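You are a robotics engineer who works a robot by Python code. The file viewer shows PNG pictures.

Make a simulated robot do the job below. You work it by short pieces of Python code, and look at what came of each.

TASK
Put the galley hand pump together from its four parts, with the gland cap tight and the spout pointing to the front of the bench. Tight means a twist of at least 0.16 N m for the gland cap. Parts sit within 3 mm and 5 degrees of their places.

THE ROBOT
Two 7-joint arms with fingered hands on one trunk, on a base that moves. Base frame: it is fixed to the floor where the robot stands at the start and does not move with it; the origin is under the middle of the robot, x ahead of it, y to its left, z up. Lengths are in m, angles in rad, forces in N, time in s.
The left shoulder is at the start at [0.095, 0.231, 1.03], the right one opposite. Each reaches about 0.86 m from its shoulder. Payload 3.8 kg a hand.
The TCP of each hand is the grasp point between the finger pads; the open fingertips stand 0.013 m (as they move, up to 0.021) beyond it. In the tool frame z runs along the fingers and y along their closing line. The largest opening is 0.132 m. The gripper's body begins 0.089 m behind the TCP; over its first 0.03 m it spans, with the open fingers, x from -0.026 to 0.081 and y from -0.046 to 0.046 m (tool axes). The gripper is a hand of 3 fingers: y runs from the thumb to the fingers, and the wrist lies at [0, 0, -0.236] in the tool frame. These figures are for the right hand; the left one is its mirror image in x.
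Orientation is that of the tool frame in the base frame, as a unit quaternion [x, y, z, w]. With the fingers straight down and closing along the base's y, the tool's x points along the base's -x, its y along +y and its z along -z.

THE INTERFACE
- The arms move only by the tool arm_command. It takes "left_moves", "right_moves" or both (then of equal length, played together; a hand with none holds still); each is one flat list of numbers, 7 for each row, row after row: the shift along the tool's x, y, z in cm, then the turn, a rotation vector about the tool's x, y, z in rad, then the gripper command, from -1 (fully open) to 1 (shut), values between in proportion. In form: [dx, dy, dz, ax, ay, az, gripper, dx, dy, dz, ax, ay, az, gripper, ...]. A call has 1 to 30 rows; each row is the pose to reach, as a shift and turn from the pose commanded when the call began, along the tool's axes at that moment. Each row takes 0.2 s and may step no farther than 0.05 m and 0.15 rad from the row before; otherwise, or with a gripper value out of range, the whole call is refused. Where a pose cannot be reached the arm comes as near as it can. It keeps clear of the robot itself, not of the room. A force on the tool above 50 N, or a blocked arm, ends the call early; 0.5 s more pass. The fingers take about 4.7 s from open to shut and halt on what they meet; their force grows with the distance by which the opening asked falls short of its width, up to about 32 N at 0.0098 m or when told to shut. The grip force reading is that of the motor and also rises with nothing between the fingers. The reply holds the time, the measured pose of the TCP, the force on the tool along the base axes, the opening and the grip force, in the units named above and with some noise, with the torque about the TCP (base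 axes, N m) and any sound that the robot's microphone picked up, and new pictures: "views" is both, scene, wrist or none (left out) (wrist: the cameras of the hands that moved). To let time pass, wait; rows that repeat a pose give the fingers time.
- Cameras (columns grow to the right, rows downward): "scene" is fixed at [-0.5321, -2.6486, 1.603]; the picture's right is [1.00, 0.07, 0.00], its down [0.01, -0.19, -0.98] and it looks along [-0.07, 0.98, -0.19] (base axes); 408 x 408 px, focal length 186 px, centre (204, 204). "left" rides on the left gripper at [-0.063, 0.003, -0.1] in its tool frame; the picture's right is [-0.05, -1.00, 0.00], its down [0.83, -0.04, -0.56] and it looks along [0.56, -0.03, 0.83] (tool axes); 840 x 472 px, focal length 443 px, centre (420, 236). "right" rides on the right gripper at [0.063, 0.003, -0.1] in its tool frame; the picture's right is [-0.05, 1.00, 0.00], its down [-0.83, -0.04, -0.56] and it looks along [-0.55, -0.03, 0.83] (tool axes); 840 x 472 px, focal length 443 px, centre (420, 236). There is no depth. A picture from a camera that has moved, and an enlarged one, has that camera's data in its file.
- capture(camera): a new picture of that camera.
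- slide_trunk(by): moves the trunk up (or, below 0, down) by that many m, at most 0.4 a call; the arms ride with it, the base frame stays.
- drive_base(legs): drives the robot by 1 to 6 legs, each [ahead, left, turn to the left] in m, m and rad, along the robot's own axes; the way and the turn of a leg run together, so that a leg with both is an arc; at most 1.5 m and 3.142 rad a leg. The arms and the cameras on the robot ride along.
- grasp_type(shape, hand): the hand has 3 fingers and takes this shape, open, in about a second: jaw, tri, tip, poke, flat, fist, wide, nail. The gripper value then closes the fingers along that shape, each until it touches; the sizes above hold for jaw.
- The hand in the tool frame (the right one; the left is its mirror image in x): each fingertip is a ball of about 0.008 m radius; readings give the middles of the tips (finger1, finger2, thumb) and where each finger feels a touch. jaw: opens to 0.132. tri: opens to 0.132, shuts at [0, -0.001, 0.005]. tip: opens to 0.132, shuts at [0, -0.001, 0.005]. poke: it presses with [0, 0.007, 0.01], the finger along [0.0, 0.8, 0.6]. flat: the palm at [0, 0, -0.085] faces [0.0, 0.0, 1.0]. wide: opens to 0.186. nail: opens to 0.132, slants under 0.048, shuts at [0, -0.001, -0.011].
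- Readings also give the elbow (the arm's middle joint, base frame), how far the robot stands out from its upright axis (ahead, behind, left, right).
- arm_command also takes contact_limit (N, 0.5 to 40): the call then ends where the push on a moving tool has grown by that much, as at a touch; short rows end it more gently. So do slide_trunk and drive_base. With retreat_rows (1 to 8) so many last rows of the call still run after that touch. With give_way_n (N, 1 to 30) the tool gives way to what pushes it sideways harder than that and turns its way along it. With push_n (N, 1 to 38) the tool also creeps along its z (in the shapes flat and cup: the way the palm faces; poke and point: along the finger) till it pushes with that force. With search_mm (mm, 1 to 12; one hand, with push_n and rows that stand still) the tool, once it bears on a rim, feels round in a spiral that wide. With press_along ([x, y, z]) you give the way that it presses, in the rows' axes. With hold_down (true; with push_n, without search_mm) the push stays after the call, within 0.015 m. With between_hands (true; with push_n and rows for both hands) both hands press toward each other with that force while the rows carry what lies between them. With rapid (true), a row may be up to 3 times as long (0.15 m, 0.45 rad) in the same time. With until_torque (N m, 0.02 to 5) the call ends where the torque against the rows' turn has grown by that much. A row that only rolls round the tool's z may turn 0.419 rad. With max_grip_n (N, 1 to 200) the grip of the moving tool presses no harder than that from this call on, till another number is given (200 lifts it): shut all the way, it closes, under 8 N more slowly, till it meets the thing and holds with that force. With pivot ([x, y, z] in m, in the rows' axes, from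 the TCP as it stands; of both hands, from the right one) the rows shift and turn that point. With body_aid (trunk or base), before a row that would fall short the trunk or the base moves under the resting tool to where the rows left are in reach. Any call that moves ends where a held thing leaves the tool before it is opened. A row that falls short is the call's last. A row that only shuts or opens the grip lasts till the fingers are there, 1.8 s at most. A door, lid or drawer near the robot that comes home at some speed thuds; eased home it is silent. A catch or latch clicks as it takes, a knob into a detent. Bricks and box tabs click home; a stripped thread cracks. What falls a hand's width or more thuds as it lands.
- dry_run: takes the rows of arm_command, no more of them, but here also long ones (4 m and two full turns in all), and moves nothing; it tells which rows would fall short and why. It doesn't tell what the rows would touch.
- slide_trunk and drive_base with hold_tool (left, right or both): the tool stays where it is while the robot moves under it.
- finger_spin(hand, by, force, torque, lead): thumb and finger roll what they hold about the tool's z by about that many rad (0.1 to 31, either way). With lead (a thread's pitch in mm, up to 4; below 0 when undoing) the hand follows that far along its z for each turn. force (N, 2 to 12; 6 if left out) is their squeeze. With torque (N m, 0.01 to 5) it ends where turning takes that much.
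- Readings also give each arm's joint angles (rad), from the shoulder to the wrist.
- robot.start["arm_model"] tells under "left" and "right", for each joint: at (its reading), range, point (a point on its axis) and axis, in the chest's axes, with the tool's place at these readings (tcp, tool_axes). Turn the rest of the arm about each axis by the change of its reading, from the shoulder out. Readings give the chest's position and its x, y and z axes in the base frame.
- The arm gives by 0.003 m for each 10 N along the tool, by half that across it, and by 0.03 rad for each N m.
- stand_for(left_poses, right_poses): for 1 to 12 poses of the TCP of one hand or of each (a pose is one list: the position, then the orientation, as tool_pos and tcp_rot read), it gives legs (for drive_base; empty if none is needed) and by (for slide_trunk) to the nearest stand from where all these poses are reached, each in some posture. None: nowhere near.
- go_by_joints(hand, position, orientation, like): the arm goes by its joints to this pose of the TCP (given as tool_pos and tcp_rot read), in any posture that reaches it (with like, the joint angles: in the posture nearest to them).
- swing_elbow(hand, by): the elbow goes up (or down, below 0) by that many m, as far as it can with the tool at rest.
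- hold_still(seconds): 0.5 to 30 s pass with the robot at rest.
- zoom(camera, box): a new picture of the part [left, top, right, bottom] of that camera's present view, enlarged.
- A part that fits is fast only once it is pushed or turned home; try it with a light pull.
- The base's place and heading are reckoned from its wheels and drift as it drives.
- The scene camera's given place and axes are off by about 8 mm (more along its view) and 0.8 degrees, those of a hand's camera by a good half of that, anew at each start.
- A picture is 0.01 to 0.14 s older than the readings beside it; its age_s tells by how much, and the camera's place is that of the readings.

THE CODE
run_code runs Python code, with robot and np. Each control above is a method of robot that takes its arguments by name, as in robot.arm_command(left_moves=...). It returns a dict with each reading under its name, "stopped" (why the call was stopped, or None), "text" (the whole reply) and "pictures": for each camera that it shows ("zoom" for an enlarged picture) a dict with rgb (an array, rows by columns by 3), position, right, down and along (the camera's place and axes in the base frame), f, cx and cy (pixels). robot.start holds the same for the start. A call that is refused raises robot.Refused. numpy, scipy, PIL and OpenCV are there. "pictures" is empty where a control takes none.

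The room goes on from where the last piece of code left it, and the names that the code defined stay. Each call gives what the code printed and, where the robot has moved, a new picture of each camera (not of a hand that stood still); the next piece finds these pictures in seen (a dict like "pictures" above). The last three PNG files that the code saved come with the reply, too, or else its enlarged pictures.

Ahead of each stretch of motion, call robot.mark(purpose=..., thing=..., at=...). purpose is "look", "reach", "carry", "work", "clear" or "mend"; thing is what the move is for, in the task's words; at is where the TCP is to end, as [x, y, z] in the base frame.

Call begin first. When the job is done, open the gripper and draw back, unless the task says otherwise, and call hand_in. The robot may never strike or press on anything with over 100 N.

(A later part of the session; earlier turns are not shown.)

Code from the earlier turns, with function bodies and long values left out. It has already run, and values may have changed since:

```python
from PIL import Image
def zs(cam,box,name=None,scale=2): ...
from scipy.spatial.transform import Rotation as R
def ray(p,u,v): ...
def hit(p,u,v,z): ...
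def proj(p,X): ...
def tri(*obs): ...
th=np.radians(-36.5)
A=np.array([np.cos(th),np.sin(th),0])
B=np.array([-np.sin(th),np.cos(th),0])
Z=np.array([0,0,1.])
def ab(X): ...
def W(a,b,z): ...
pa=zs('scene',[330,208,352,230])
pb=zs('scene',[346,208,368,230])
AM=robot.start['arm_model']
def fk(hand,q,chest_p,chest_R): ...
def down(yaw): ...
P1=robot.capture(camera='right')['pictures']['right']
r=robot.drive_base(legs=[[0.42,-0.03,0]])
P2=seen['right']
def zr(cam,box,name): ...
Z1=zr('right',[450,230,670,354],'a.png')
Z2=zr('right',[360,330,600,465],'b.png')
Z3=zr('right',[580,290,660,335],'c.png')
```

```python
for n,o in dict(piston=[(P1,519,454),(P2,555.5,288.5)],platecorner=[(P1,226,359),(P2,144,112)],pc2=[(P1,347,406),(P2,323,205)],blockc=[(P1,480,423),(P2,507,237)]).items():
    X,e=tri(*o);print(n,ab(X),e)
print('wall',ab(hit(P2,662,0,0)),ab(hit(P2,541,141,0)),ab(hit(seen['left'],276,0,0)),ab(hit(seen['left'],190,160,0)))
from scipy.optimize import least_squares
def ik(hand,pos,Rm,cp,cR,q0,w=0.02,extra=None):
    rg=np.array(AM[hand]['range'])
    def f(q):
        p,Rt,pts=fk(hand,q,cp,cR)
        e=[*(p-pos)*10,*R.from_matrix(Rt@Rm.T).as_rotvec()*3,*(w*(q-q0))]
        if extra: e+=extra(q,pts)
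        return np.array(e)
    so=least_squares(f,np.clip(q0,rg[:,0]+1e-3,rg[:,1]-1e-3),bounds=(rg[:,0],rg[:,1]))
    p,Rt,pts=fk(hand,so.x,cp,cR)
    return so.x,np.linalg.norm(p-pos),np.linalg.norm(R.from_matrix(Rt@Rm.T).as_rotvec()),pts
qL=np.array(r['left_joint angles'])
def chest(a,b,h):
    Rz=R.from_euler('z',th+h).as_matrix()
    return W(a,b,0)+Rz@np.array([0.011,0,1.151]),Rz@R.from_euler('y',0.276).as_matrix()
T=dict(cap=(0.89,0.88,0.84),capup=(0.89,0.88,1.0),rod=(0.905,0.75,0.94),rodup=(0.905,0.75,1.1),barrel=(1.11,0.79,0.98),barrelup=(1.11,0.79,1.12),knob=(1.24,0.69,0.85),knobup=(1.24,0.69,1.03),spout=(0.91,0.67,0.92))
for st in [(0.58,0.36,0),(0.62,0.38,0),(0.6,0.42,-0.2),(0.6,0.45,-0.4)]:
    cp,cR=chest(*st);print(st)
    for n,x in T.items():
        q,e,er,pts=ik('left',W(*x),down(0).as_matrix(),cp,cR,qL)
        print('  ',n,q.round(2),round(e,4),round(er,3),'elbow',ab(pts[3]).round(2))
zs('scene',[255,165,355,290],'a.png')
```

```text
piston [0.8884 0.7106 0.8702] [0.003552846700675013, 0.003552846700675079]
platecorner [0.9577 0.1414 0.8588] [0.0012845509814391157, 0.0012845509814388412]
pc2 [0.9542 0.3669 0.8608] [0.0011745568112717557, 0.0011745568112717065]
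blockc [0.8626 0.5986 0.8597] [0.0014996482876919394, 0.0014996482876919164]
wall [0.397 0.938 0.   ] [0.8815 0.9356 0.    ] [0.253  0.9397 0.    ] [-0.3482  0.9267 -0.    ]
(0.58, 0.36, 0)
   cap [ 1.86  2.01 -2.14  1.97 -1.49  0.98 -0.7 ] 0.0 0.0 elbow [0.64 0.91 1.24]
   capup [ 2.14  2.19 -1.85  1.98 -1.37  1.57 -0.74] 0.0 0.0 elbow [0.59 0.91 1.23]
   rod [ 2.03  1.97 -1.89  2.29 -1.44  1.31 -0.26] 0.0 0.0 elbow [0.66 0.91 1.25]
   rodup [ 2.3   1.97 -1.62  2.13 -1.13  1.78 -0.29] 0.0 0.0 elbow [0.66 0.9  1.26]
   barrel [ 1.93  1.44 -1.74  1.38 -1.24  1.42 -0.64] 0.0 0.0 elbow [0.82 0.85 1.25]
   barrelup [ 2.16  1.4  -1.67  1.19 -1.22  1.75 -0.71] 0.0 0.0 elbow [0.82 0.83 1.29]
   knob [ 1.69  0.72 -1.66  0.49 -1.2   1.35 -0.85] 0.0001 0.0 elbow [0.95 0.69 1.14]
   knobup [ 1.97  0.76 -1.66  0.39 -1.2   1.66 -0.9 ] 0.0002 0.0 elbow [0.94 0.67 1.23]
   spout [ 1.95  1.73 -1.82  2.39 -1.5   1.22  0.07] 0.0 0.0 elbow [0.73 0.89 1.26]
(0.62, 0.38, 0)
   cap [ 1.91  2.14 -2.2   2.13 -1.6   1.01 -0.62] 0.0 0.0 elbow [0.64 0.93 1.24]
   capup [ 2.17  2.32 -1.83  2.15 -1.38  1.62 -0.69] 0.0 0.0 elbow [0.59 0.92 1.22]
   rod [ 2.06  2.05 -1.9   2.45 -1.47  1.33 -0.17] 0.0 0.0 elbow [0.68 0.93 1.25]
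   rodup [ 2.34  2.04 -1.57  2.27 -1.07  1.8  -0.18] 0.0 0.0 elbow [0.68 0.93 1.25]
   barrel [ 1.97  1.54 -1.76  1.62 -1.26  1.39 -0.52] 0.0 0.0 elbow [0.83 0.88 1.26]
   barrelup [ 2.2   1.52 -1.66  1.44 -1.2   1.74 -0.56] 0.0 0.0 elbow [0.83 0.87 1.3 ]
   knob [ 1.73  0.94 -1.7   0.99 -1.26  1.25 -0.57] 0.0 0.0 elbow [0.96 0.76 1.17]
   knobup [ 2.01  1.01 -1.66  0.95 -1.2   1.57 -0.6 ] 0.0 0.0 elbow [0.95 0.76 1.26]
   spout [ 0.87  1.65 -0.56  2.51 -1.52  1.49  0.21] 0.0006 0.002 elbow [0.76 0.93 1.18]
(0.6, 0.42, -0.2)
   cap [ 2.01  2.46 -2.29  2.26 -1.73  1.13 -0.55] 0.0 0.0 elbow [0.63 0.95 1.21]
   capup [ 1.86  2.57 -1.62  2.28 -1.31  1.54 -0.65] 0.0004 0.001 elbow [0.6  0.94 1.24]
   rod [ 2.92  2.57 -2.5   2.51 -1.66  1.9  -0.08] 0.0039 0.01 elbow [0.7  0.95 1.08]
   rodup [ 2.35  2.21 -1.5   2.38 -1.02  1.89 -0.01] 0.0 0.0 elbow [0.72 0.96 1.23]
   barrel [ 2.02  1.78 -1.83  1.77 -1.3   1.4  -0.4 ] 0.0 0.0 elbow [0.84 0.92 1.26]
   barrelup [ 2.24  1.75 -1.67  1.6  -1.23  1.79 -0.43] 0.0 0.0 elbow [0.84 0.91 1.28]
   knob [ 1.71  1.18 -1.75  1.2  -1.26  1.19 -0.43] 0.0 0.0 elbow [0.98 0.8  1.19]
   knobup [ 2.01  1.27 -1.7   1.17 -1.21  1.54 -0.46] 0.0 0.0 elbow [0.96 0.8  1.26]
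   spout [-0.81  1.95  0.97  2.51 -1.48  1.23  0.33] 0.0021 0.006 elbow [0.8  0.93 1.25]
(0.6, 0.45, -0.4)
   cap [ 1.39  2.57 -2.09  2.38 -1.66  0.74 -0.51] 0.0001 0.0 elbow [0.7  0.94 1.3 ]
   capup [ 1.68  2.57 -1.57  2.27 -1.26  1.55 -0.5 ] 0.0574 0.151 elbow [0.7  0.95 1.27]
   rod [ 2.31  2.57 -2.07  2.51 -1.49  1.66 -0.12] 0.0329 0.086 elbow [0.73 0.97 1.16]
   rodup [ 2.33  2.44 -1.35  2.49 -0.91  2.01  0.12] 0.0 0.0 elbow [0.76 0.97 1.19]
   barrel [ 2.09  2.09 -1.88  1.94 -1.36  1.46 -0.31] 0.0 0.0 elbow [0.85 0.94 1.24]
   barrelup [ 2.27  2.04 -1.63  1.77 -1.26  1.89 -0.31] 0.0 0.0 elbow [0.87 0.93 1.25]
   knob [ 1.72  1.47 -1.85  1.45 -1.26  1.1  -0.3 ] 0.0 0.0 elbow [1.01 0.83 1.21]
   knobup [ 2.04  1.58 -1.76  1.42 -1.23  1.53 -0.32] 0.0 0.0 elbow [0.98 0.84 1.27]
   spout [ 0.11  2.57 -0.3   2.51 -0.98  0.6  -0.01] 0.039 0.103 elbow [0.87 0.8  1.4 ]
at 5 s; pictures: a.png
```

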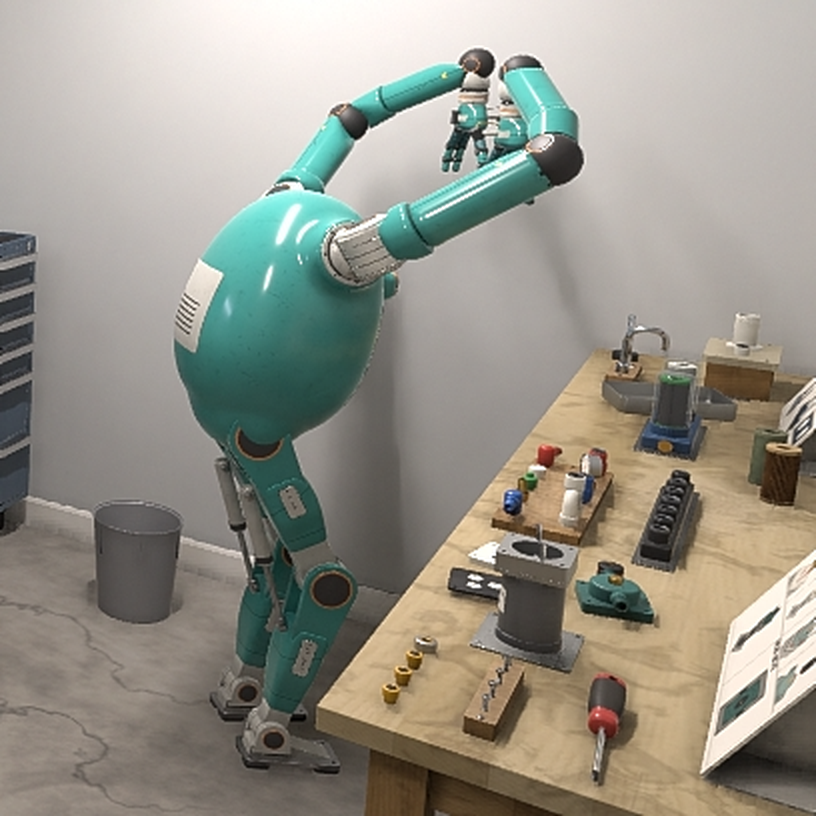

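```python
for n,(p,u,v,z) in dict(cap=(Z3,460,305,.88),piston=(Z1,402,222,.873),knob=(Z2,182,238,.88),spoutbase=(Z1,250,145,.875),rodtop=(Z1,489,443,.985),barreltop=(Z2,513,400,1.005),socket=(Z2,353,231,.955),edge=(P2,212,0,.858),edge2=(P2,590,246,.858),back=(Z2,410,468,.858)).items():
    print(n,ab(hit(p,u,v,z)))
T=dict(cap=(0.875,0.825,0.87),capup=(0.875,0.825,1.02),rod=(0.888,0.71,0.97),rodup=(0.888,0.71,1.13),barrel=(1.08,0.745,1.0),barrelup=(1.08,0.745,1.15),knob=(1.21,0.665,0.88),knobup=(1.21,0.665,1.08),spout=(0.888,0.63,0.94),socket=(1.08,0.67,1.02))
for st in [(0.58,0.27,0),(0.58,0.30,0.15),(0.58,0.32,0.3),(0.6,0.25,0.1)]:
    cp,cR=chest(*st);print(st)
    for n,x in T.items():
        q,e,er,pts=ik('left',W(*x),down(0).as_matrix(),cp,cR,qL)
        print('  ',n,q.round(2),round(e,4),round(er,3),'elbow',ab(pts[3]).round(2))
```

```text
cap [0.8728 0.8247 0.88  ]
piston [0.8881 0.7041 0.873 ]
knob [1.2025 0.6625 0.88  ]
spoutbase [0.8904 0.6312 0.875 ]
rodtop [0.8863 0.7014 0.985 ]
barreltop [1.0721 0.7383 1.005 ]
socket [1.0734 0.6647 0.955 ]
edge [0.805  0.1671 0.858 ]
edge2 [0.8125 0.7035 0.858 ]
back [1.335  0.9078 0.858 ]
(0.58, 0.27, 0)
   cap [ 1.95  2.13 -2.14  1.92 -1.45  1.11 -0.85] 0.0 0.0 elbow [0.61 0.82 1.24]
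   capup [ 2.17  2.24 -1.82  1.89 -1.37  1.65 -0.86] 0.0 0.0 elbow [0.58 0.82 1.23]
   rod [ 2.11  2.13 -1.88  2.22 -1.39  1.44 -0.46] 0.0 0.0 elbow [0.61 0.82 1.24]
   rodup [ 2.33  2.05 -1.57  2.02 -1.15  1.92 -0.44] 0.0 0.0 elbow [0.63 0.82 1.25]
   barrel [ 1.97  1.57 -1.76  1.41 -1.24  1.46 -0.73] 0.0 0.0 elbow [0.78 0.78 1.26]
   barrelup [ 2.21  1.49 -1.67  1.16 -1.25  1.84 -0.8 ] 0.0 0.0 elbow [0.79 0.75 1.3 ]
   knob [ 1.72  0.98 -1.68  0.76 -1.21  1.34 -0.83] 0.0 0.0 elbow [0.92 0.67 1.17]
   knobup [ 2.03  0.95 -1.67  0.51 -1.22  1.73 -0.95] 0.0001 0.0 elbow [0.92 0.63 1.26]
   spout [ 2.04  1.95 -1.87  2.39 -1.46  1.3  -0.14] 0.0 0.0 elbow [0.67 0.82 1.25]
   socket [ 2.04  1.51 -1.72  1.56 -1.24  1.49 -0.52] 0.0 0.0 elbow [0.8  0.77 1.27]
(0.58, 0.3, 0.15)
   cap [ 1.86  1.86 -1.99  1.94 -1.43  1.08 -0.71] 0.0 0.0 elbow [0.61 0.85 1.24]
   capup [ 2.13  1.97 -1.8   1.91 -1.3   1.55 -0.75] 0.0 0.0 elbow [0.58 0.85 1.25]
   rod [ 2.06  1.81 -1.8   2.19 -1.35  1.36 -0.35] 0.0 0.0 elbow [0.63 0.85 1.26]
   rodup [ 2.32  1.78 -1.59  1.99 -1.09  1.79 -0.38] 0.0 0.0 elbow [0.63 0.84 1.29]
   barrel [ 1.97  1.29 -1.68  1.32 -1.23  1.47 -0.69] 0.0 0.0 elbow [0.79 0.79 1.26]
   barrelup [ 2.2   1.22 -1.63  1.05 -1.2   1.8  -0.79] 0.0 0.0 elbow [0.79 0.76 1.31]
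   knob [ 1.76  0.52 -1.66  0.24 -1.2   1.45 -1.02] 0.0009 0.002 elbow [0.92 0.61 1.14]
   knobup [ 2.06  0.59 -1.65  0.19 -1.22  1.74 -1.04] 0.011 0.028 elbow [0.91 0.6  1.24]
   spout [ 1.98  1.62 -1.75  2.32 -1.43  1.27 -0.03] 0.0 0.0 elbow [0.69 0.84 1.26]
   socket [ 2.03  1.22 -1.66  1.44 -1.22  1.49 -0.49] 0.0 0.0 elbow [0.8  0.77 1.27]
(0.58, 0.32, 0.3)
   cap [ 1.8   1.6  -1.85  1.89 -1.43  1.11 -0.64] 0.0 0.0 elbow [0.61 0.87 1.24]
   capup [ 2.08  1.71 -1.73  1.86 -1.26  1.49 -0.7 ] 0.0 0.0 elbow [0.58 0.87 1.27]
   rod [ 2.02  1.53 -1.71  2.1  -1.33  1.34 -0.3 ] 0.0 0.0 elbow [0.64 0.86 1.27]
   rodup [ 2.3   1.53 -1.58  1.91 -1.07  1.71 -0.37] 0.0 0.0 elbow [0.63 0.84 1.31]
   barrel [ 1.98  1.01 -1.64  1.15 -1.23  1.49 -0.71] 0.0 0.0 elbow [0.78 0.78 1.25]
   barrelup [ 2.2   0.93 -1.61  0.84 -1.18  1.8  -0.84] 0.0 0.0 elbow [0.79 0.74 1.31]
   knob [ 1.81  0.32 -1.64  0.19 -1.23  1.41 -1.  ] 0.0206 0.054 elbow [0.88 0.61 1.14]
   knobup [ 2.1   0.4  -1.62  0.19 -1.22  1.69 -1.  ] 0.0302 0.078 elbow [0.87 0.61 1.24]
   spout [ 1.97  1.34 -1.66  2.21 -1.41  1.28 -0.  ] 0.0 0.0 elbow [0.69 0.84 1.26]
   socket [ 2.05  0.95 -1.62  1.27 -1.21  1.51 -0.52] 0.0 0.0 elbow [0.8  0.76 1.27]
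(0.6, 0.25, 0.1)
   cap [ 1.9   2.01 -2.09  1.86 -1.4   1.08 -0.91] 0.0 0.0 elbow [0.61 0.8  1.24]
   capup [ 2.15  2.12 -1.83  1.83 -1.35  1.61 -0.92] 0.0 0.0 elbow [0.58 0.8  1.24]
   rod [ 2.09  2.03 -1.87  2.18 -1.38  1.41 -0.52] 0.0 0.0 elbow [0.61 0.8  1.25]
   rodup [ 2.32  1.98 -1.59  1.97 -1.15  1.89 -0.52] 0.0 0.0 elbow [0.62 0.8  1.26]
   barrel [ 1.96  1.46 -1.72  1.35 -1.23  1.47 -0.79] 0.0 0.0 elbow [0.78 0.76 1.26]
   barrelup [ 2.2   1.39 -1.65  1.09 -1.23  1.82 -0.87] 0.0 0.0 elbow [0.79 0.74 1.3 ]
   knob [ 1.73  0.86 -1.67  0.66 -1.22  1.37 -0.9 ] 0.0 0.0 elbow [0.92 0.65 1.17]
   knobup [ 2.04  0.77 -1.67  0.3  -1.22  1.76 -1.08] 0.0004 0.001 elbow [0.93 0.6  1.25]
   spout [ 2.02  1.88 -1.85  2.36 -1.44  1.29 -0.2 ] 0.0 0.0 elbow [0.65 0.8  1.26]
   socket [ 2.03  1.42 -1.7   1.51 -1.23  1.49 -0.57] 0.0 0.0 elbow [0.79 0.75 1.27]
at 5 s; pictures: none, as the robot has not moved
```

```python
robot.mark(purpose='reach',thing='plunger',at=list(W(1.04,0.51,1.265)))
r=robot.drive_base(legs=[[0.247,-0.035,-0.63]]);print(r['text'])
print(ab(np.array([*r['robot x, y, heading'][:2],0])),ab(np.array(r['left_tool_pos'])),ab(np.array(r['left_elbow'])))
```

```text
t: 8.0
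left_tool_pos: [1.1323, -0.2028, 1.2661]
left_tcp_rot: [0.312, 0.95, 0.001, -0.001]
left_ft_force: [0.3, -0.4, 0.2]
left_moment: [0.03, -0.04, 0.01]
left_width: 0.1316
left_gripper_force: 0.1
left_shape: jaw
left_fingertips: [[-0.0123, 0.0733, 0.0052], [0.0123, 0.0736, 0.0052], [0.0001, -0.0747, 0.0039]]
left_joint angles: [2.452, 1.248, -1.477, 1.414, -1.004, 2.009, -0.771]
left_elbow: [1.0723, 0.0525, 1.3621]
right_tool_pos: [0.8542, -0.4345, 1.26]
right_tcp_rot: [0.312, 0.95, 0.0, -0.001]
right_ft_force: [-0.3, -0.4, 0.0]
right_moment: [-0.03, -0.02, -0.02]
right_width: 0.1318
right_gripper_force: 0.0
right_shape: jaw
right_fingertips: [[0.0125, 0.0741, 0.0057], [-0.0125, 0.0738, 0.005], [0.0004, -0.0754, 0.0044]]
right_joint angles: [2.321, 1.012, -1.058, 1.67, 2.232, -2.011, -0.162]
right_elbow: [0.65, -0.6, 1.3532]
trunk travel left (down, up): [-0.447, 0.034]
robot x, y, heading: [0.6331, -0.1409, -0.637]
stands out: [0.53, 0.28, 0.489, 0.431]
chest position: [0.6383, -0.1434, 1.1516]
chest axes: [[0.7748, -0.5713, -0.2709], [0.5934, 0.8049, -0.0001], [0.2181, -0.1607, 0.9626]]
[0.5927 0.2633 0.    ] [1.0308 0.5105 1.2661] [0.8307 0.68   1.3621]
at 8 s; pictures: scene, right, left
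```

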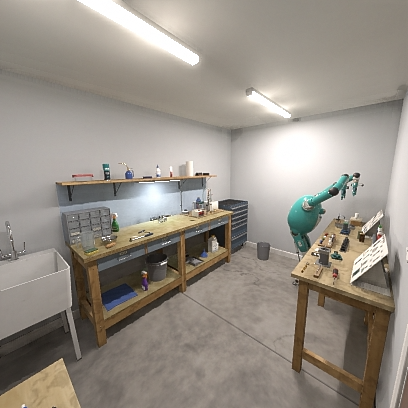

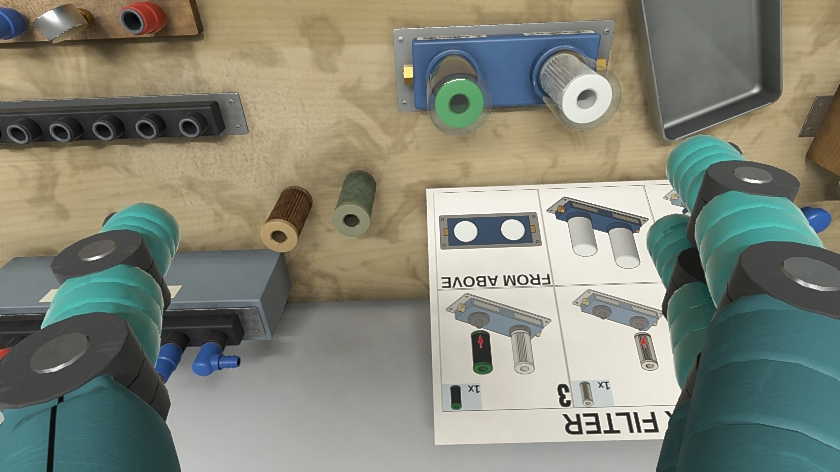

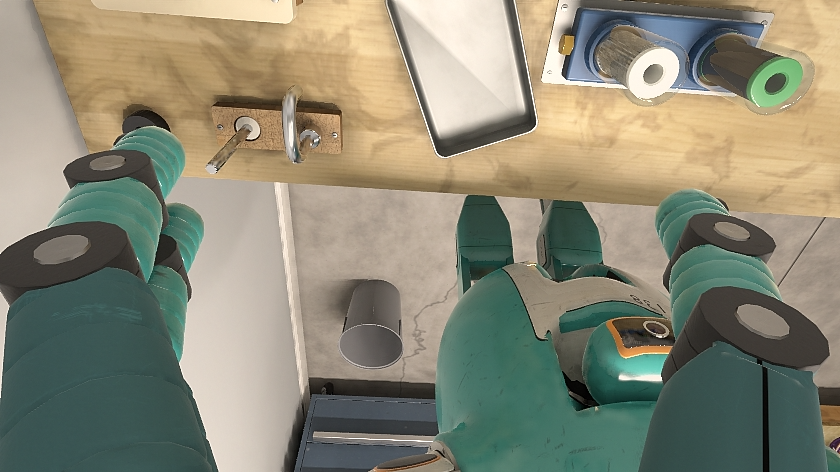

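```python
import cv2, pickle
last=r
def pose(r=None,h='left'):
    r=r or last
    return np.array(r[h+'_tool_pos']),R.from_quat(r[h+'_tcp_rot'])
def Dn(phi): return down(th+phi)
def show(r,h='left'):
    p,Rm=pose(r,h); M=Rm.as_matrix()
    phi=np.arctan2(-M[:,0]@B,-M[:,0]@A)
    print('t',r['t'],'stopped:',r['stopped'],'| ab',ab(p),'phi %.3f'%phi,'zaxis',ab(M[:,2]),'F',ab(np.array(r[h+'_ft_force'])).round(1),'M',ab(np.array(r[h+'_moment'])).round(3),'w',r[h+'_width'],'gf',r[h+'_gripper_force'])
    print('   q',r[h+'_joint angles'],'elbow',ab(np.array(r[h+'_elbow'])).round(3),'tips',r[h+'_fingertips'])
    for k in r:
        if k not in robot.start: print('   ',k,r[k])
def g_of(w): return float(np.clip(1-2*w/0.132,-1,1))
def rows_for(ps,Rs,gs,h='left',base=None):
    p0,R0=base or pose(None,h);out=[]
    for p,Rm,g in zip(ps,Rs,gs):
        out+=list(R0.inv().apply(p-p0)*100)+list((R0.inv()*Rm).as_rotvec())+[g]
    return [float(x) for x in out]
V={}
def snap(name,boxes={},cam='left'):
    rr=robot.capture(camera=cam);V[name]=dict(full=rr['pictures'][cam],r={k:v for k,v in rr.items() if k!='pictures'})
    for k,b in boxes.items(): V[name][k]=robot.zoom(camera=cam,box=b)['pictures']['zoom']
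    return V[name]
def zoomat(name,key,X,w=140,cam='left'):
    u,v=proj(V[name]['full'],X);h=w*472/840
    u=np.clip(u,w/2,840-w/2);v=np.clip(v,h/2,472-h/2)
    V[name][key]=robot.zoom(camera=cam,box=[float(u-w/2),float(v-h/2),float(u+w/2),float(v+h/2)])['pictures']['zoom'];return V[name][key]
def sv(p,f): Image.fromarray(p['rgb']).save(f)
v=snap('v0',dict(block=[190,82,360,178]))
print(v['r'].keys(), {k:x for k,x in v['block'].items() if k!='rgb'})
sv(v['block'],'a.png')
```

```text
dict_keys(['stopped', 'text', 'taken']) {'position': array([ 1.1848, -0.2363,  1.3662]), 'right': array([-0.5497, -0.8354,  0.0032]), 'down': array([-0.6928,  0.458 ,  0.557 ]), 'along': array([-0.4668,  0.304 , -0.8305]), 'f': 2177.3, 'cx': 1132.9, 'cy': 757.2, 'age_s': 0.078}
at 8 s; pictures: a.png
```

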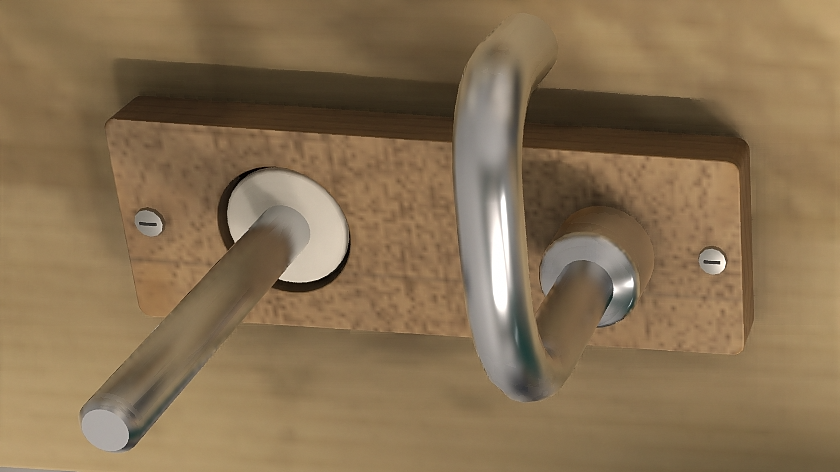

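```python
def smooth(n): 
    s=np.arange(1,n+1)/n; return 0.5*s+0.5*(3*s**2-2*s**3)
state=dict(phi=0.0,g=-1.0)
def go(pts,phi=None,g=None,step=0.03,rstep=0.11,n=None,ease=True,Rend=None,**kw):
    """flowing path through points given in bench axes (Bezier-like corner rounding by chaikin)"""
    global last
    p0,R0=pose()
    P=[p0]+[W(*x) for x in pts]
    for _ in range(3):
        if len(P)>2:
            Q=[P[0]]
            for i in range(len(P)-1):
                if i>0: Q.append(0.75*P[i]+0.25*P[i+1])
                if i<len(P)-2: Q.append(0.25*P[i]+0.75*P[i+1])
            P=Q+[P[-1]]
    P=np.array(P);L=np.r_[0,np.cumsum(np.linalg.norm(np.diff(P,axis=0),axis=1))]
    phi=state['phi'] if phi is None else phi; g=state['g'] if g is None else g
    n=n or int(max(1,np.ceil(L[-1]/step),np.ceil(abs(phi-state['phi'])/rstep)))
    s=smooth(n) if ease else np.arange(1,n+1)/n
    ps=np.array([np.interp(s*L[-1],L,P[:,k]) for k in range(3)]).T
    e0=(Dn(state['phi']).inv()*R0).as_rotvec()
    e1=np.zeros(3) if Rend is None else (Dn(phi).inv()*Rend).as_rotvec()
    Rs=[Dn(state['phi']+(phi-state['phi'])*t)*R.from_rotvec(e0*(1-t)+e1*t) for t in s]
    gs=[state['g']+(g-state['g'])*t for t in np.arange(1,n+1)/n]
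    last=robot.arm_command(left_moves=rows_for(ps,Rs,gs),**kw)
    state['phi']=phi;state['g']=g
    show(last);return last
robot.mark(purpose='reach',thing='plunger',at=list(W(0.885,0.70,0.975)))
last=robot.grasp_type(shape='tri',hand='left');show(last)
go([(0.875,0.70,1.13)],phi=np.pi,g=g_of(0.075),n=28)
print(last['text'])
```

```text
t 8.8 stopped: None | ab [1.0315 0.5104 1.2658] phi 0.002 zaxis [-0.0025  0.0013 -1.    ] F [-0.9 -0.1 -0.1] M [-0.02  0.01  0.02] w 0.1316 gf 0.1
   q [2.452, 1.248, -1.477, 1.414, -1.004, 2.009, -0.771] elbow [0.831 0.68  1.362] tips [[-0.0123, 0.0733, 0.0052], [0.0123, 0.0736, 0.0052], [0.0001, -0.0747, 0.0039]]
t 14.9 stopped: None | ab [0.8737 0.6997 1.1299] phi -3.141 zaxis [-0.     -0.0063 -1.    ] F [-0.  -0.5 -0.6] M [ 0.012 -0.016 -0.02 ] w 0.0749 gf 0.1
   q [2.471, 2.11, -1.67, 2.084, -1.138, 1.963, 2.101] elbow [0.625 0.814 1.236] tips [[-0.0122, 0.0455, 0.0054], [0.0125, 0.0446, 0.0048], [-0.0002, -0.0464, 0.0041]]
    left joints allow a turn about the tool's z of [5.061, -0.873]
t: 14.9
left_tool_pos: [1.1185, 0.0428, 1.1299]
left_tcp_rot: [0.95, -0.313, -0.001, 0.003]
left_ft_force: [-0.3, -0.4, -0.6]
left_moment: [0.0, -0.02, -0.02]
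left_width: 0.0749
left_gripper_force: 0.1
left_shape: tri
left_fingertips: [[-0.0122, 0.0455, 0.0054], [0.0125, 0.0446, 0.0048], [-0.0002, -0.0464, 0.0041]]
left_joint angles: [2.471, 2.11, -1.67, 2.084, -1.138, 1.963, 2.101]
left_elbow: [0.9872, 0.2827, 1.2365]
right_tool_pos: [0.8546, -0.4349, 1.2597]
right_tcp_rot: [0.312, 0.95, 0.0, -0.001]
right_ft_force: [0.2, -0.1, 0.3]
right_moment: [0.01, 0.02, 0.0]
right_width: 0.1318
right_gripper_force: 0.1
right_shape: jaw
right_fingertips: [[0.0125, 0.0741, 0.0057], [-0.0125, 0.0738, 0.005], [0.0004, -0.0754, 0.0044]]
right_joint angles: [2.318, 1.012, -1.058, 1.67, 2.232, -2.009, -0.164]
right_elbow: [0.6489, -0.6, 1.3548]
left joints allow a turn about the tool's z of: [5.061, -0.873]
trunk travel left (down, up): [-0.447, 0.034]
robot x, y, heading: [0.6332, -0.1409, -0.637]
stands out: [0.399, 0.28, 0.621, 0.431]
chest position: [0.6376, -0.1438, 1.1538]
chest axes: [[0.7751, -0.5716, -0.2693], [0.5935, 0.8048, 0.0], [0.2167, -0.1598, 0.9631]]
at 15 s; pictures: scene, left
```

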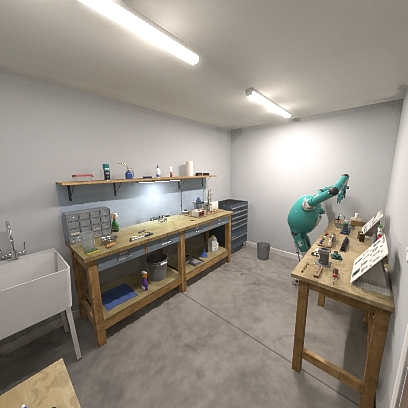

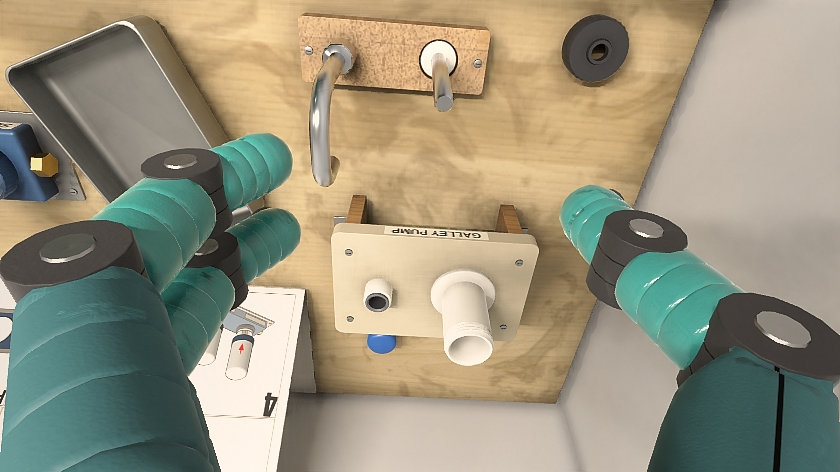

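```python
v=snap('v1',dict(block=[290,5,505,126],pump=[325,240,545,375],cap=[530,12,660,88],rod=[375,35,515,114],barrel=[410,310,530,377],socket=[335,270,425,321],spout=[200,35,480,192],tips=[220,120,640,290]))
V['v1']['pose']=pose();V['v0']['pose']=pose(r)
sv(v['block'],'a.png');sv(v['pump'],'b.png');sv(v['cap'],'c.png')
```

```text
at 15 s; pictures: a.png, b.png, c.png
```

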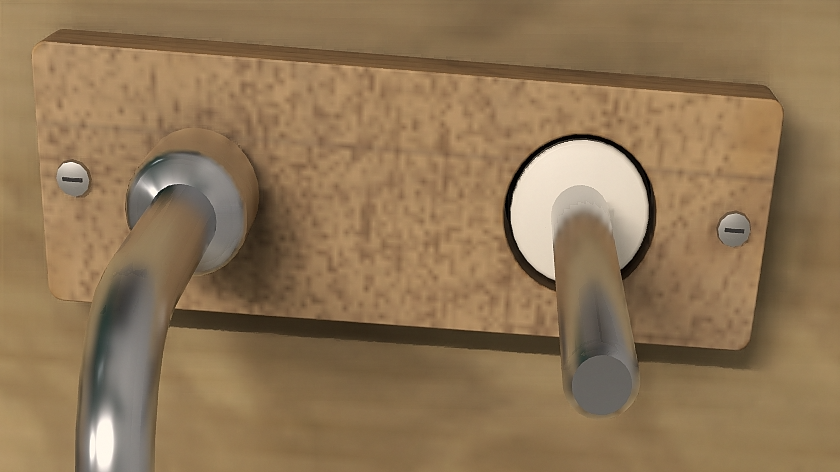

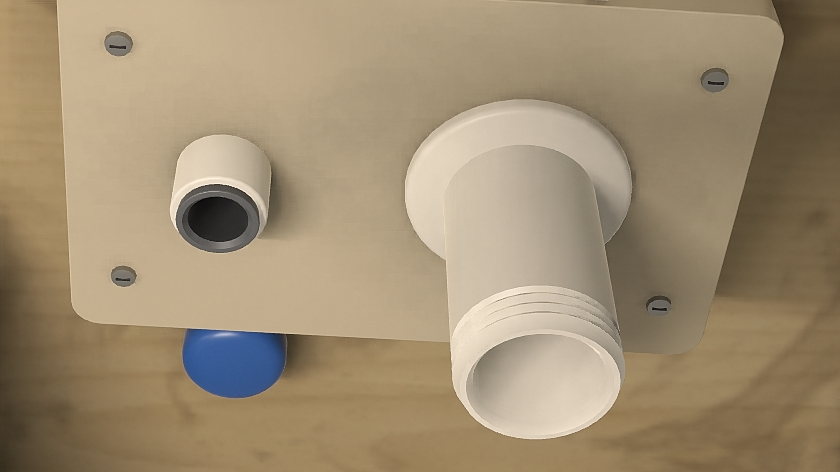

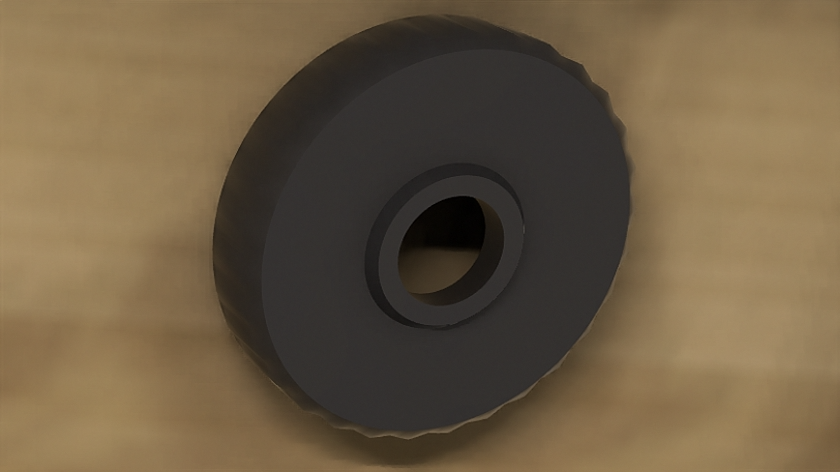

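```python
sv(v['rod'],'a.png');sv(v['barrel'],'b.png');sv(v['socket'],'c.png')
```

```text
at 15 s; pictures: a.png, b.png, c.png
```

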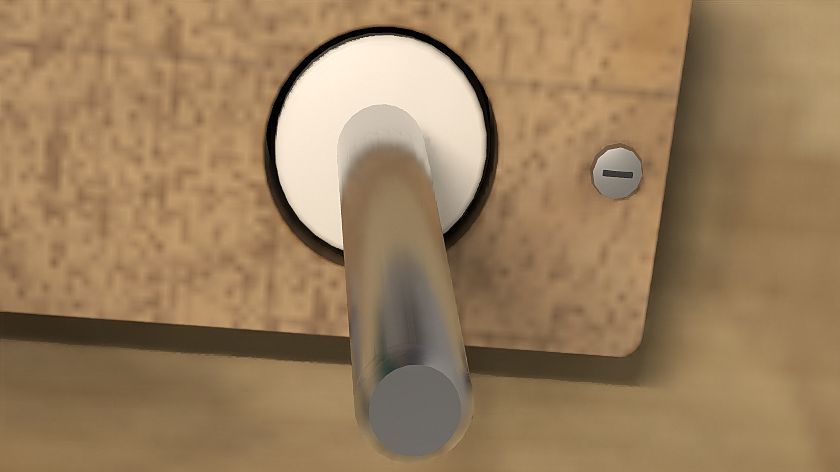

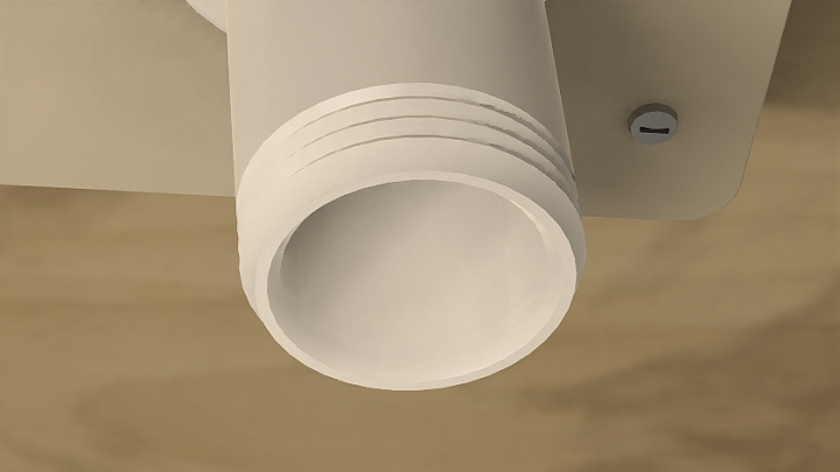

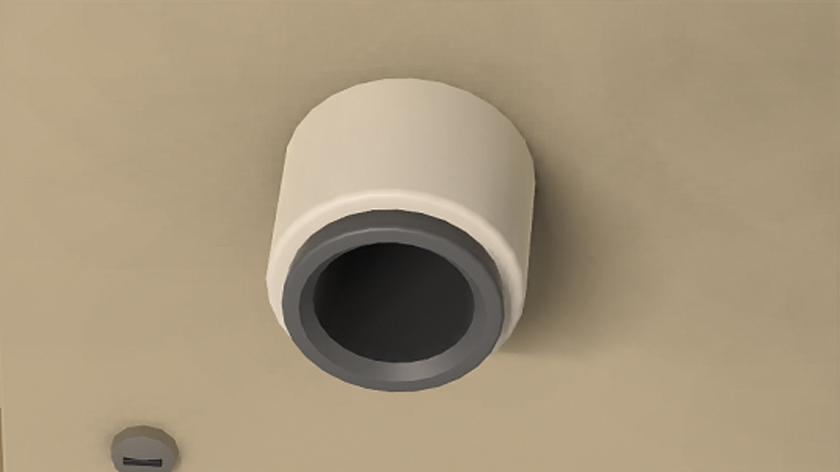

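```python
OBS=[]
def ob(view,key,**pts):
    for n,uv in pts.items(): OBS.append((view,key,n,np.array(uv,float)))
ob('v0','block',sH=(148,224),sL=(712,262.5),rodtop=(105,430),piston=(287.5,226),collar=(589,280))
ob('v1','block',sH=(734.5,230.5),sL=(72,180),rodtop=(602,385),piston=(580,211),collar=(187,214))
cal=np.zeros(6);VE={}
def cor(p,c=None,ve=None):
    c=cal if c is None else c
    M=np.array([p['right'],p['down'],p['along']]).T
    pos=p['position']+M@c[:3];M=M@R.from_rotvec(c[3:]).as_matrix()
    if ve is not None:
        pos=pos+ve[:3];M=R.from_rotvec(ve[3:]).as_matrix()@M
    q=dict(p);q.update(position=pos,right=M[:,0],down=M[:,1],along=M[:,2]);return q
def C(view,key='full'): return cor(V[view][key],cal,VE.get(view))
def ba(verbose=True):
    global cal,VE,PT
    names=sorted({o[2] for o in OBS if len({x[0] for x in OBS if x[2]==o[2]})>1})
    obs=[o for o in OBS if o[2] in names];views=sorted({o[0] for o in obs})
    X0=[tri(*[(V[o[0]][o[1]],*o[3]) for o in obs if o[2]==n])[0] for n in names]
    nv=len(views)
    def f(x):
        c=x[:6];ve=x[6:6+6*nv].reshape(-1,6);X=x[6+6*nv:].reshape(-1,3);e=[]
        for vw,k,n,uv in obs:
            p=cor(V[vw][k],c,ve[views.index(vw)])
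            e+=list((proj(p,X[names.index(n)])-uv)/1.0)
        e+=list(c[:3]/0.004)+list(c[3:]/0.006)+list((ve[:,:3]/0.0003).ravel())+list((ve[:,3:]/0.001).ravel())
        return np.array(e)
    so=least_squares(f,np.r_[np.zeros(6+6*nv),np.ravel(X0)],x_scale=0.001,loss='soft_l1')
    x=so.x;cal=x[:6];VE={v:x[6+6*i:12+6*i] for i,v in enumerate(views)};PT={n:x[6+6*nv+3*i:9+6*nv+3*i] for i,n in enumerate(names)}
    sd=np.sqrt(np.diag(np.linalg.inv(so.jac.T@so.jac)))
    if verbose:
        print('cal',cal,'sd',sd[:6],'maxres',np.abs(so.fun[:2*len(obs)]).max())
        for v_ in views: print(' ',v_,VE[v_])
        for i,n in enumerate(names): print(' ',n,ab(PT[n]),'nominal',ab(X0[i]),'sd',sd[6+6*nv+3*i:9+6*nv+3*i])
ba()
def circ(p,uvs,z):
    X=np.array([ab(hit(p,u,v,z)) for u,v in uvs])[:,:2]
    s=np.linalg.lstsq(np.c_[2*X,np.ones(len(X))],(X**2).sum(1),rcond=None)[0];rr=np.sqrt(s[2]+s[0]**2+s[1]**2)
    return s[:2],round(2*rr,5),round(np.abs(np.linalg.norm(X-s[:2],axis=1)-rr).max(),5)
zt=PT['rodtop'][2];zp=PT['piston'][2]
print('rod top face',circ(C('v1','rod'),[(369,410),(461,410),(416,364),(413,456)],zt),'rod',circ(C('v1','rod'),[(356,400),(473,400),(413,461)],zt-0.003))
print('piston',circ(C('v1','rod'),[(275,145),(487,145),(385,34),(444,231),(343,250)],zp))
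```

```text
cal [-0.0027 -0.0003 -0.0002 -0.0024 -0.0003  0.0007] sd [0.0019 0.0032 0.0037 0.0041 0.0041 0.0051] maxres 0.49346000116747746
  v0 [ 0.  0.  0.  0.  0. -0.]
  v1 [-0. -0. -0.  0. -0. -0.]
  collar [0.8923 0.6337 0.8759] nominal [0.892  0.6339 0.8699] sd [0.0007 0.0008 0.0058]
  piston [0.8926 0.7115 0.8523] nominal [0.8922 0.7127 0.8462] sd [0.0009 0.0014 0.006 ]
  rodtop [0.8929 0.7114 0.9674] nominal [0.8925 0.7125 0.9634] sd [0.0009 0.0016 0.0055]
  sH [0.8935 0.7431 0.8576] nominal [0.893  0.7448 0.8518] sd [0.0011 0.0017 0.006 ]
  sL [0.891  0.6077 0.8579] nominal [0.8908 0.6074 0.8517] sd [0.0007 0.0007 0.0058]
rod top face (array([0.893 , 0.7114]), np.float64(0.00918), np.float64(1e-05)) rod (array([0.8932, 0.7115]), np.float64(0.01178), np.float64(0.0))
piston (array([0.8931, 0.7113]), np.float64(0.02867), np.float64(0.00013))
at 15 s; pictures: none, as the robot has not moved
```

```python
go([(0.893,0.714,1.005)],g=g_of(0.04),n=7)
def look(name,targets,w=140):
    v=snap(name);v['pose']=pose();v['tips']=np.array(last['left_fingertips'])
    for k,X in targets.items():
        if isinstance(X,tuple): zoomat(name,k,X[0],X[1])
        else: zoomat(name,k,X,w)
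    return v
v=look('v2',dict(block=(W(0.893,0.68,0.89),380),rod=PT['rodtop'],cap=(W(0.876,0.84,0.86),200)))
sv(v['block'],'a.png');sv(v['rod'],'b.png');sv(v['cap'],'c.png')
```

```text
t 16.7 stopped: None | ab [0.8935 0.7154 1.0058] phi -3.141 zaxis [ 0.0051  0.0038 -1.    ] F [ 0.2 -0.4 -0.8] M [ 0.02 -0.01 -0.04] w 0.0357 gf 0.1
   q [2.356, 2.168, -1.983, 2.178, -1.377, 1.607, 2.012] elbow [0.611 0.816 1.226] tips [[-0.0121, 0.0245, 0.005], [0.0118, 0.0248, 0.0053], [0.0004, -0.0228, 0.0017]]
    left joints allow a turn about the tool's z of [4.887, -0.873]
at 17 s; pictures: scene, left, a.png, b.png, c.png
```

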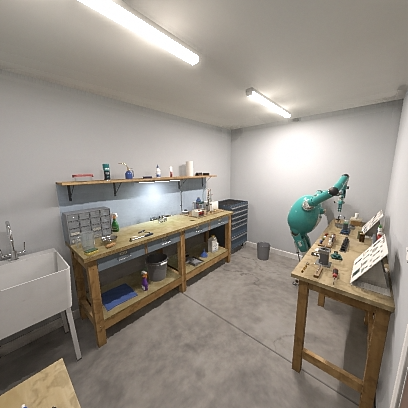

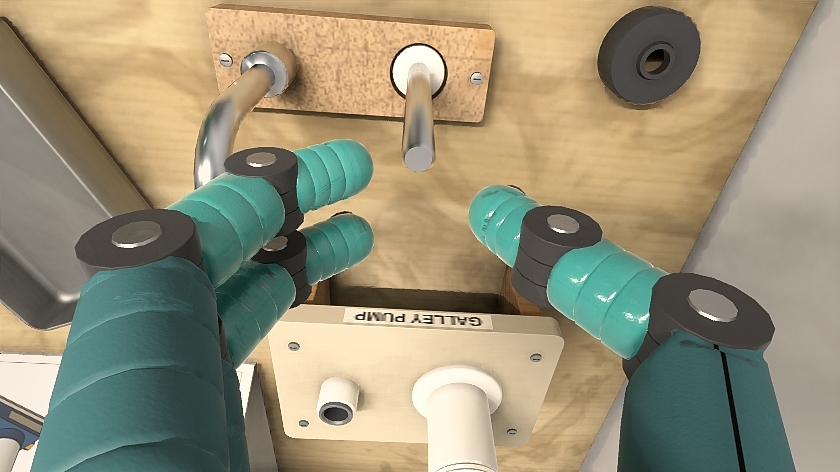

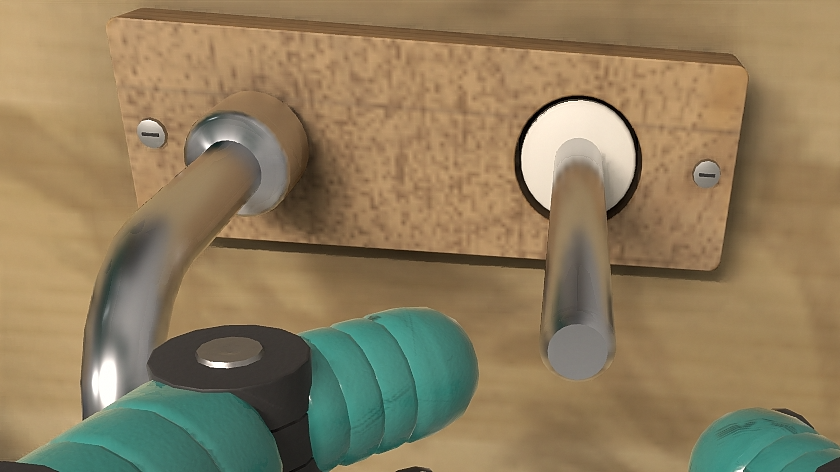

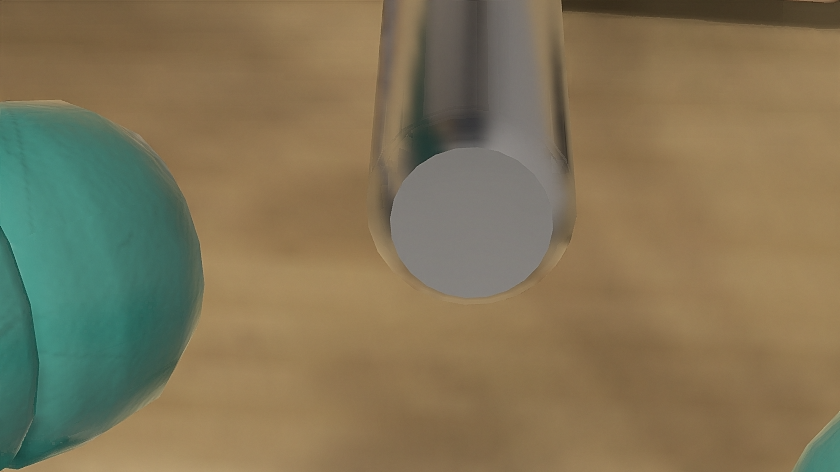

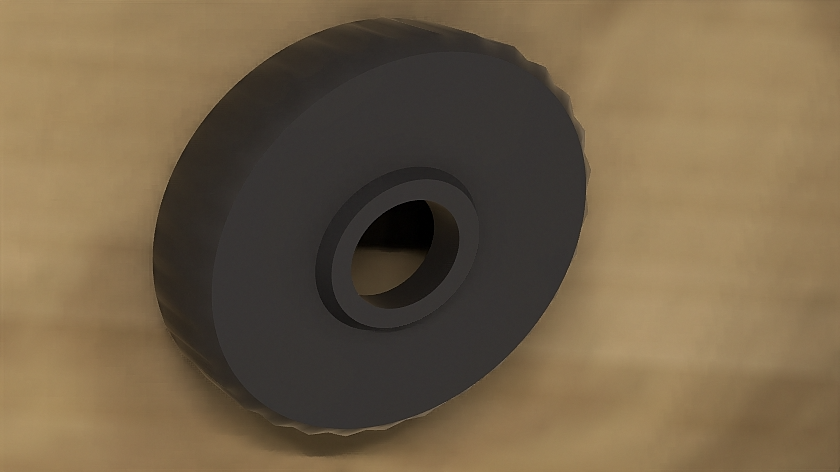

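```python
V['v2']['pump']=robot.zoom(camera='left',box=[270,303,570,472])['pictures']['zoom']
V['v2']['tipsz']=robot.zoom(camera='left',box=[290,130,560,282])['pictures']['zoom']
sv(V['v2']['pump'],'a.png')
ob('v2','block',sH=(707,175),sL=(151,134),piston=(579,159))
ob('v2','rod',rodtop=(471.5,223))
ob('v2','cap',caphole=(405,254));ob('v1','cap',caphole=(451.5,250.5))
ob('v1','pump',p1=(118.5,45.5),p2=(715,81.5),p3=(123,278),p4=(659,307),socket=(217.5,220.5))
ba()
def drawtips(view,key,f,tips=None):
    p=C(view,key);im=p['rgb'].copy();p0,R0=V[view]['pose']
    for t in (V[view]['tips'] if tips is None else tips):
        X=p0+R0.apply(t);d=X-p['position'];D=np.linalg.norm(d);d/=D
        e1=np.cross(d,Z);e1/=np.linalg.norm(e1);e2=np.cross(d,e1)
        for a in np.linspace(0,6.28,60):
            u,v_=proj(p,X+0.008*(np.cos(a)*e1+np.sin(a)*e2));cv2.circle(im,(int(round(u)),int(round(v_))),1,(255,0,0),-1)
    Image.fromarray(im).save(f)
drawtips('v2','tipsz','b.png')
```

```text
cal [-0.0016 -0.0017 -0.0011 -0.0032 -0.0005  0.0006] sd [0.0012 0.0028 0.0037 0.0031 0.0035 0.0051] maxres 0.6988752320958724
  v0 [ 0.      0.      0.0001  0.0001  0.0001 -0.0001]
  v1 [-0.      0.     -0.0001  0.0003  0.0001 -0.0002]
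  v2 [ 0.     -0.      0.0001 -0.0002 -0.      0.0003]
  caphole [0.8788 0.8415 0.8518] nominal [0.8797 0.8431 0.8519] sd [0.0018 0.0012 0.005 ]
  collar [0.8917 0.634  0.8713] nominal [0.892  0.6339 0.8699] sd [0.0006 0.0006 0.0046]
  piston [0.892  0.7126 0.8474] nominal [0.8925 0.7132 0.8463] sd [0.0009 0.0008 0.0047]
  rodtop [0.8924 0.7125 0.9636] nominal [0.8929 0.7131 0.9637] sd [0.0008 0.0009 0.0046]
  sH [0.8929 0.7446 0.8527] nominal [0.8933 0.7453 0.8521] sd [0.001  0.0009 0.0047]
  sL [0.8903 0.6077 0.853 ] nominal [0.8911 0.6079 0.8511] sd [0.0006 0.0006 0.0046]
at 17 s; pictures: a.png, b.png
```

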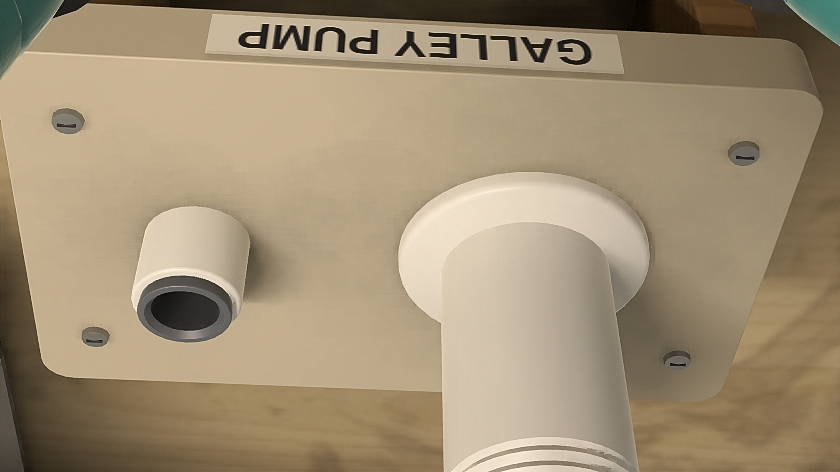

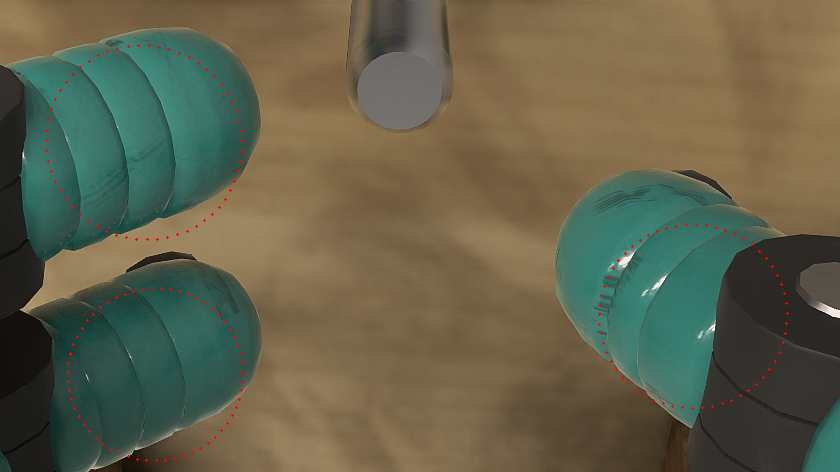

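```python
last=robot.hold_still(seconds=0.5);show(last)
V['v2']['tips']=np.array(last['left_fingertips']);V['v2']['pose']=pose()
ob('v2','pump',p1=(66.5,124.5),p2=(745,157),p3=(94,340.5),p4=(678,363.5),socket=(185,313))
ba()
drawtips('v2','tipsz','b.png');drawtips('v1','tips','a.png')
```

```text
t 17.2 stopped: None | ab [0.8934 0.7153 1.006 ] phi -3.139 zaxis [ 0.0051  0.0038 -1.    ] F [ 0.  -0.4  0.1] M [-0.022 -0.004 -0.02 ] w 0.0398 gf 0.0
   q [2.358, 2.169, -1.981, 2.18, -1.377, 1.609, 2.012] elbow [0.609 0.815 1.223] tips [[-0.0118, 0.0284, 0.0054], [0.0117, 0.0267, 0.0049], [-0.0001, -0.0287, 0.0042]]
    left_mean force [0.0, -0.18, -0.13]
    right_mean force [0.03, 0.03, 0.21]
cal [-0.0017 -0.0017 -0.0011 -0.0031 -0.0004  0.0007] sd [0.0012 0.0028 0.0037 0.0031 0.0035 0.0051] maxres 0.7307265015497251
  v0 [ 0.      0.      0.0001  0.0001  0.0001 -0.0001]
  v1 [-0.      0.     -0.0001  0.0003  0.0001 -0.0002]
  v2 [ 0.     -0.      0.0001 -0.0002 -0.      0.0003]
  caphole [0.8788 0.8414 0.8519] nominal [0.8797 0.8431 0.8519] sd [0.0018 0.0012 0.005 ]
  collar [0.8917 0.634  0.8713] nominal [0.892  0.6339 0.8699] sd [0.0006 0.0006 0.0046]
  p1 [1.0418 0.6433 0.9177] nominal [1.0433 0.6451 0.9168] sd [0.0009 0.0015 0.0046]
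  p2 [1.0446 0.7941 0.9176] nominal [1.0456 0.7959 0.917 ] sd [0.0016 0.0016 0.0046]
  p3 [1.1221 0.6417 0.9179] nominal [1.1239 0.6435 0.9167] sd [0.0014 0.0019 0.0047]
  p4 [1.125  0.7926 0.9175] nominal [1.1263 0.7946 0.9165] sd [0.0019 0.0019 0.0046]
  piston [0.892  0.7126 0.8474] nominal [0.8925 0.7132 0.8463] sd [0.0009 0.0008 0.0047]
  rodtop [0.8924 0.7125 0.9636] nominal [0.8929 0.7131 0.9637] sd [0.0008 0.0009 0.0045]
  sH [0.8929 0.7446 0.8528] nominal [0.8933 0.7453 0.8521] sd [0.001  0.0009 0.0047]
  sL [0.8904 0.6077 0.853 ] nominal [0.8911 0.6079 0.8511] sd [0.0006 0.0006 0.0046]
  socket [1.083  0.6696 0.9353] nominal [1.0845 0.6715 0.9343] sd [0.0012 0.0016 0.0046]
Traceback (most recent call last):
  File "code20", line 5, in <module>
    drawtips('v2','tipsz','b.png');drawtips('v1','tips','a.png')
                                   ~~~~~~~~^^^^^^^^^^^^^^^^^^^^^
  File "code19", line 12, in drawtips
    X=p0+R0.apply(t);d=X-p['position'];D=np.linalg.norm(d);d/=D
         ~~~~~~~~^^^
IndexError: tuple index out of range
at 17 s; pictures: scene, left, b.png
```

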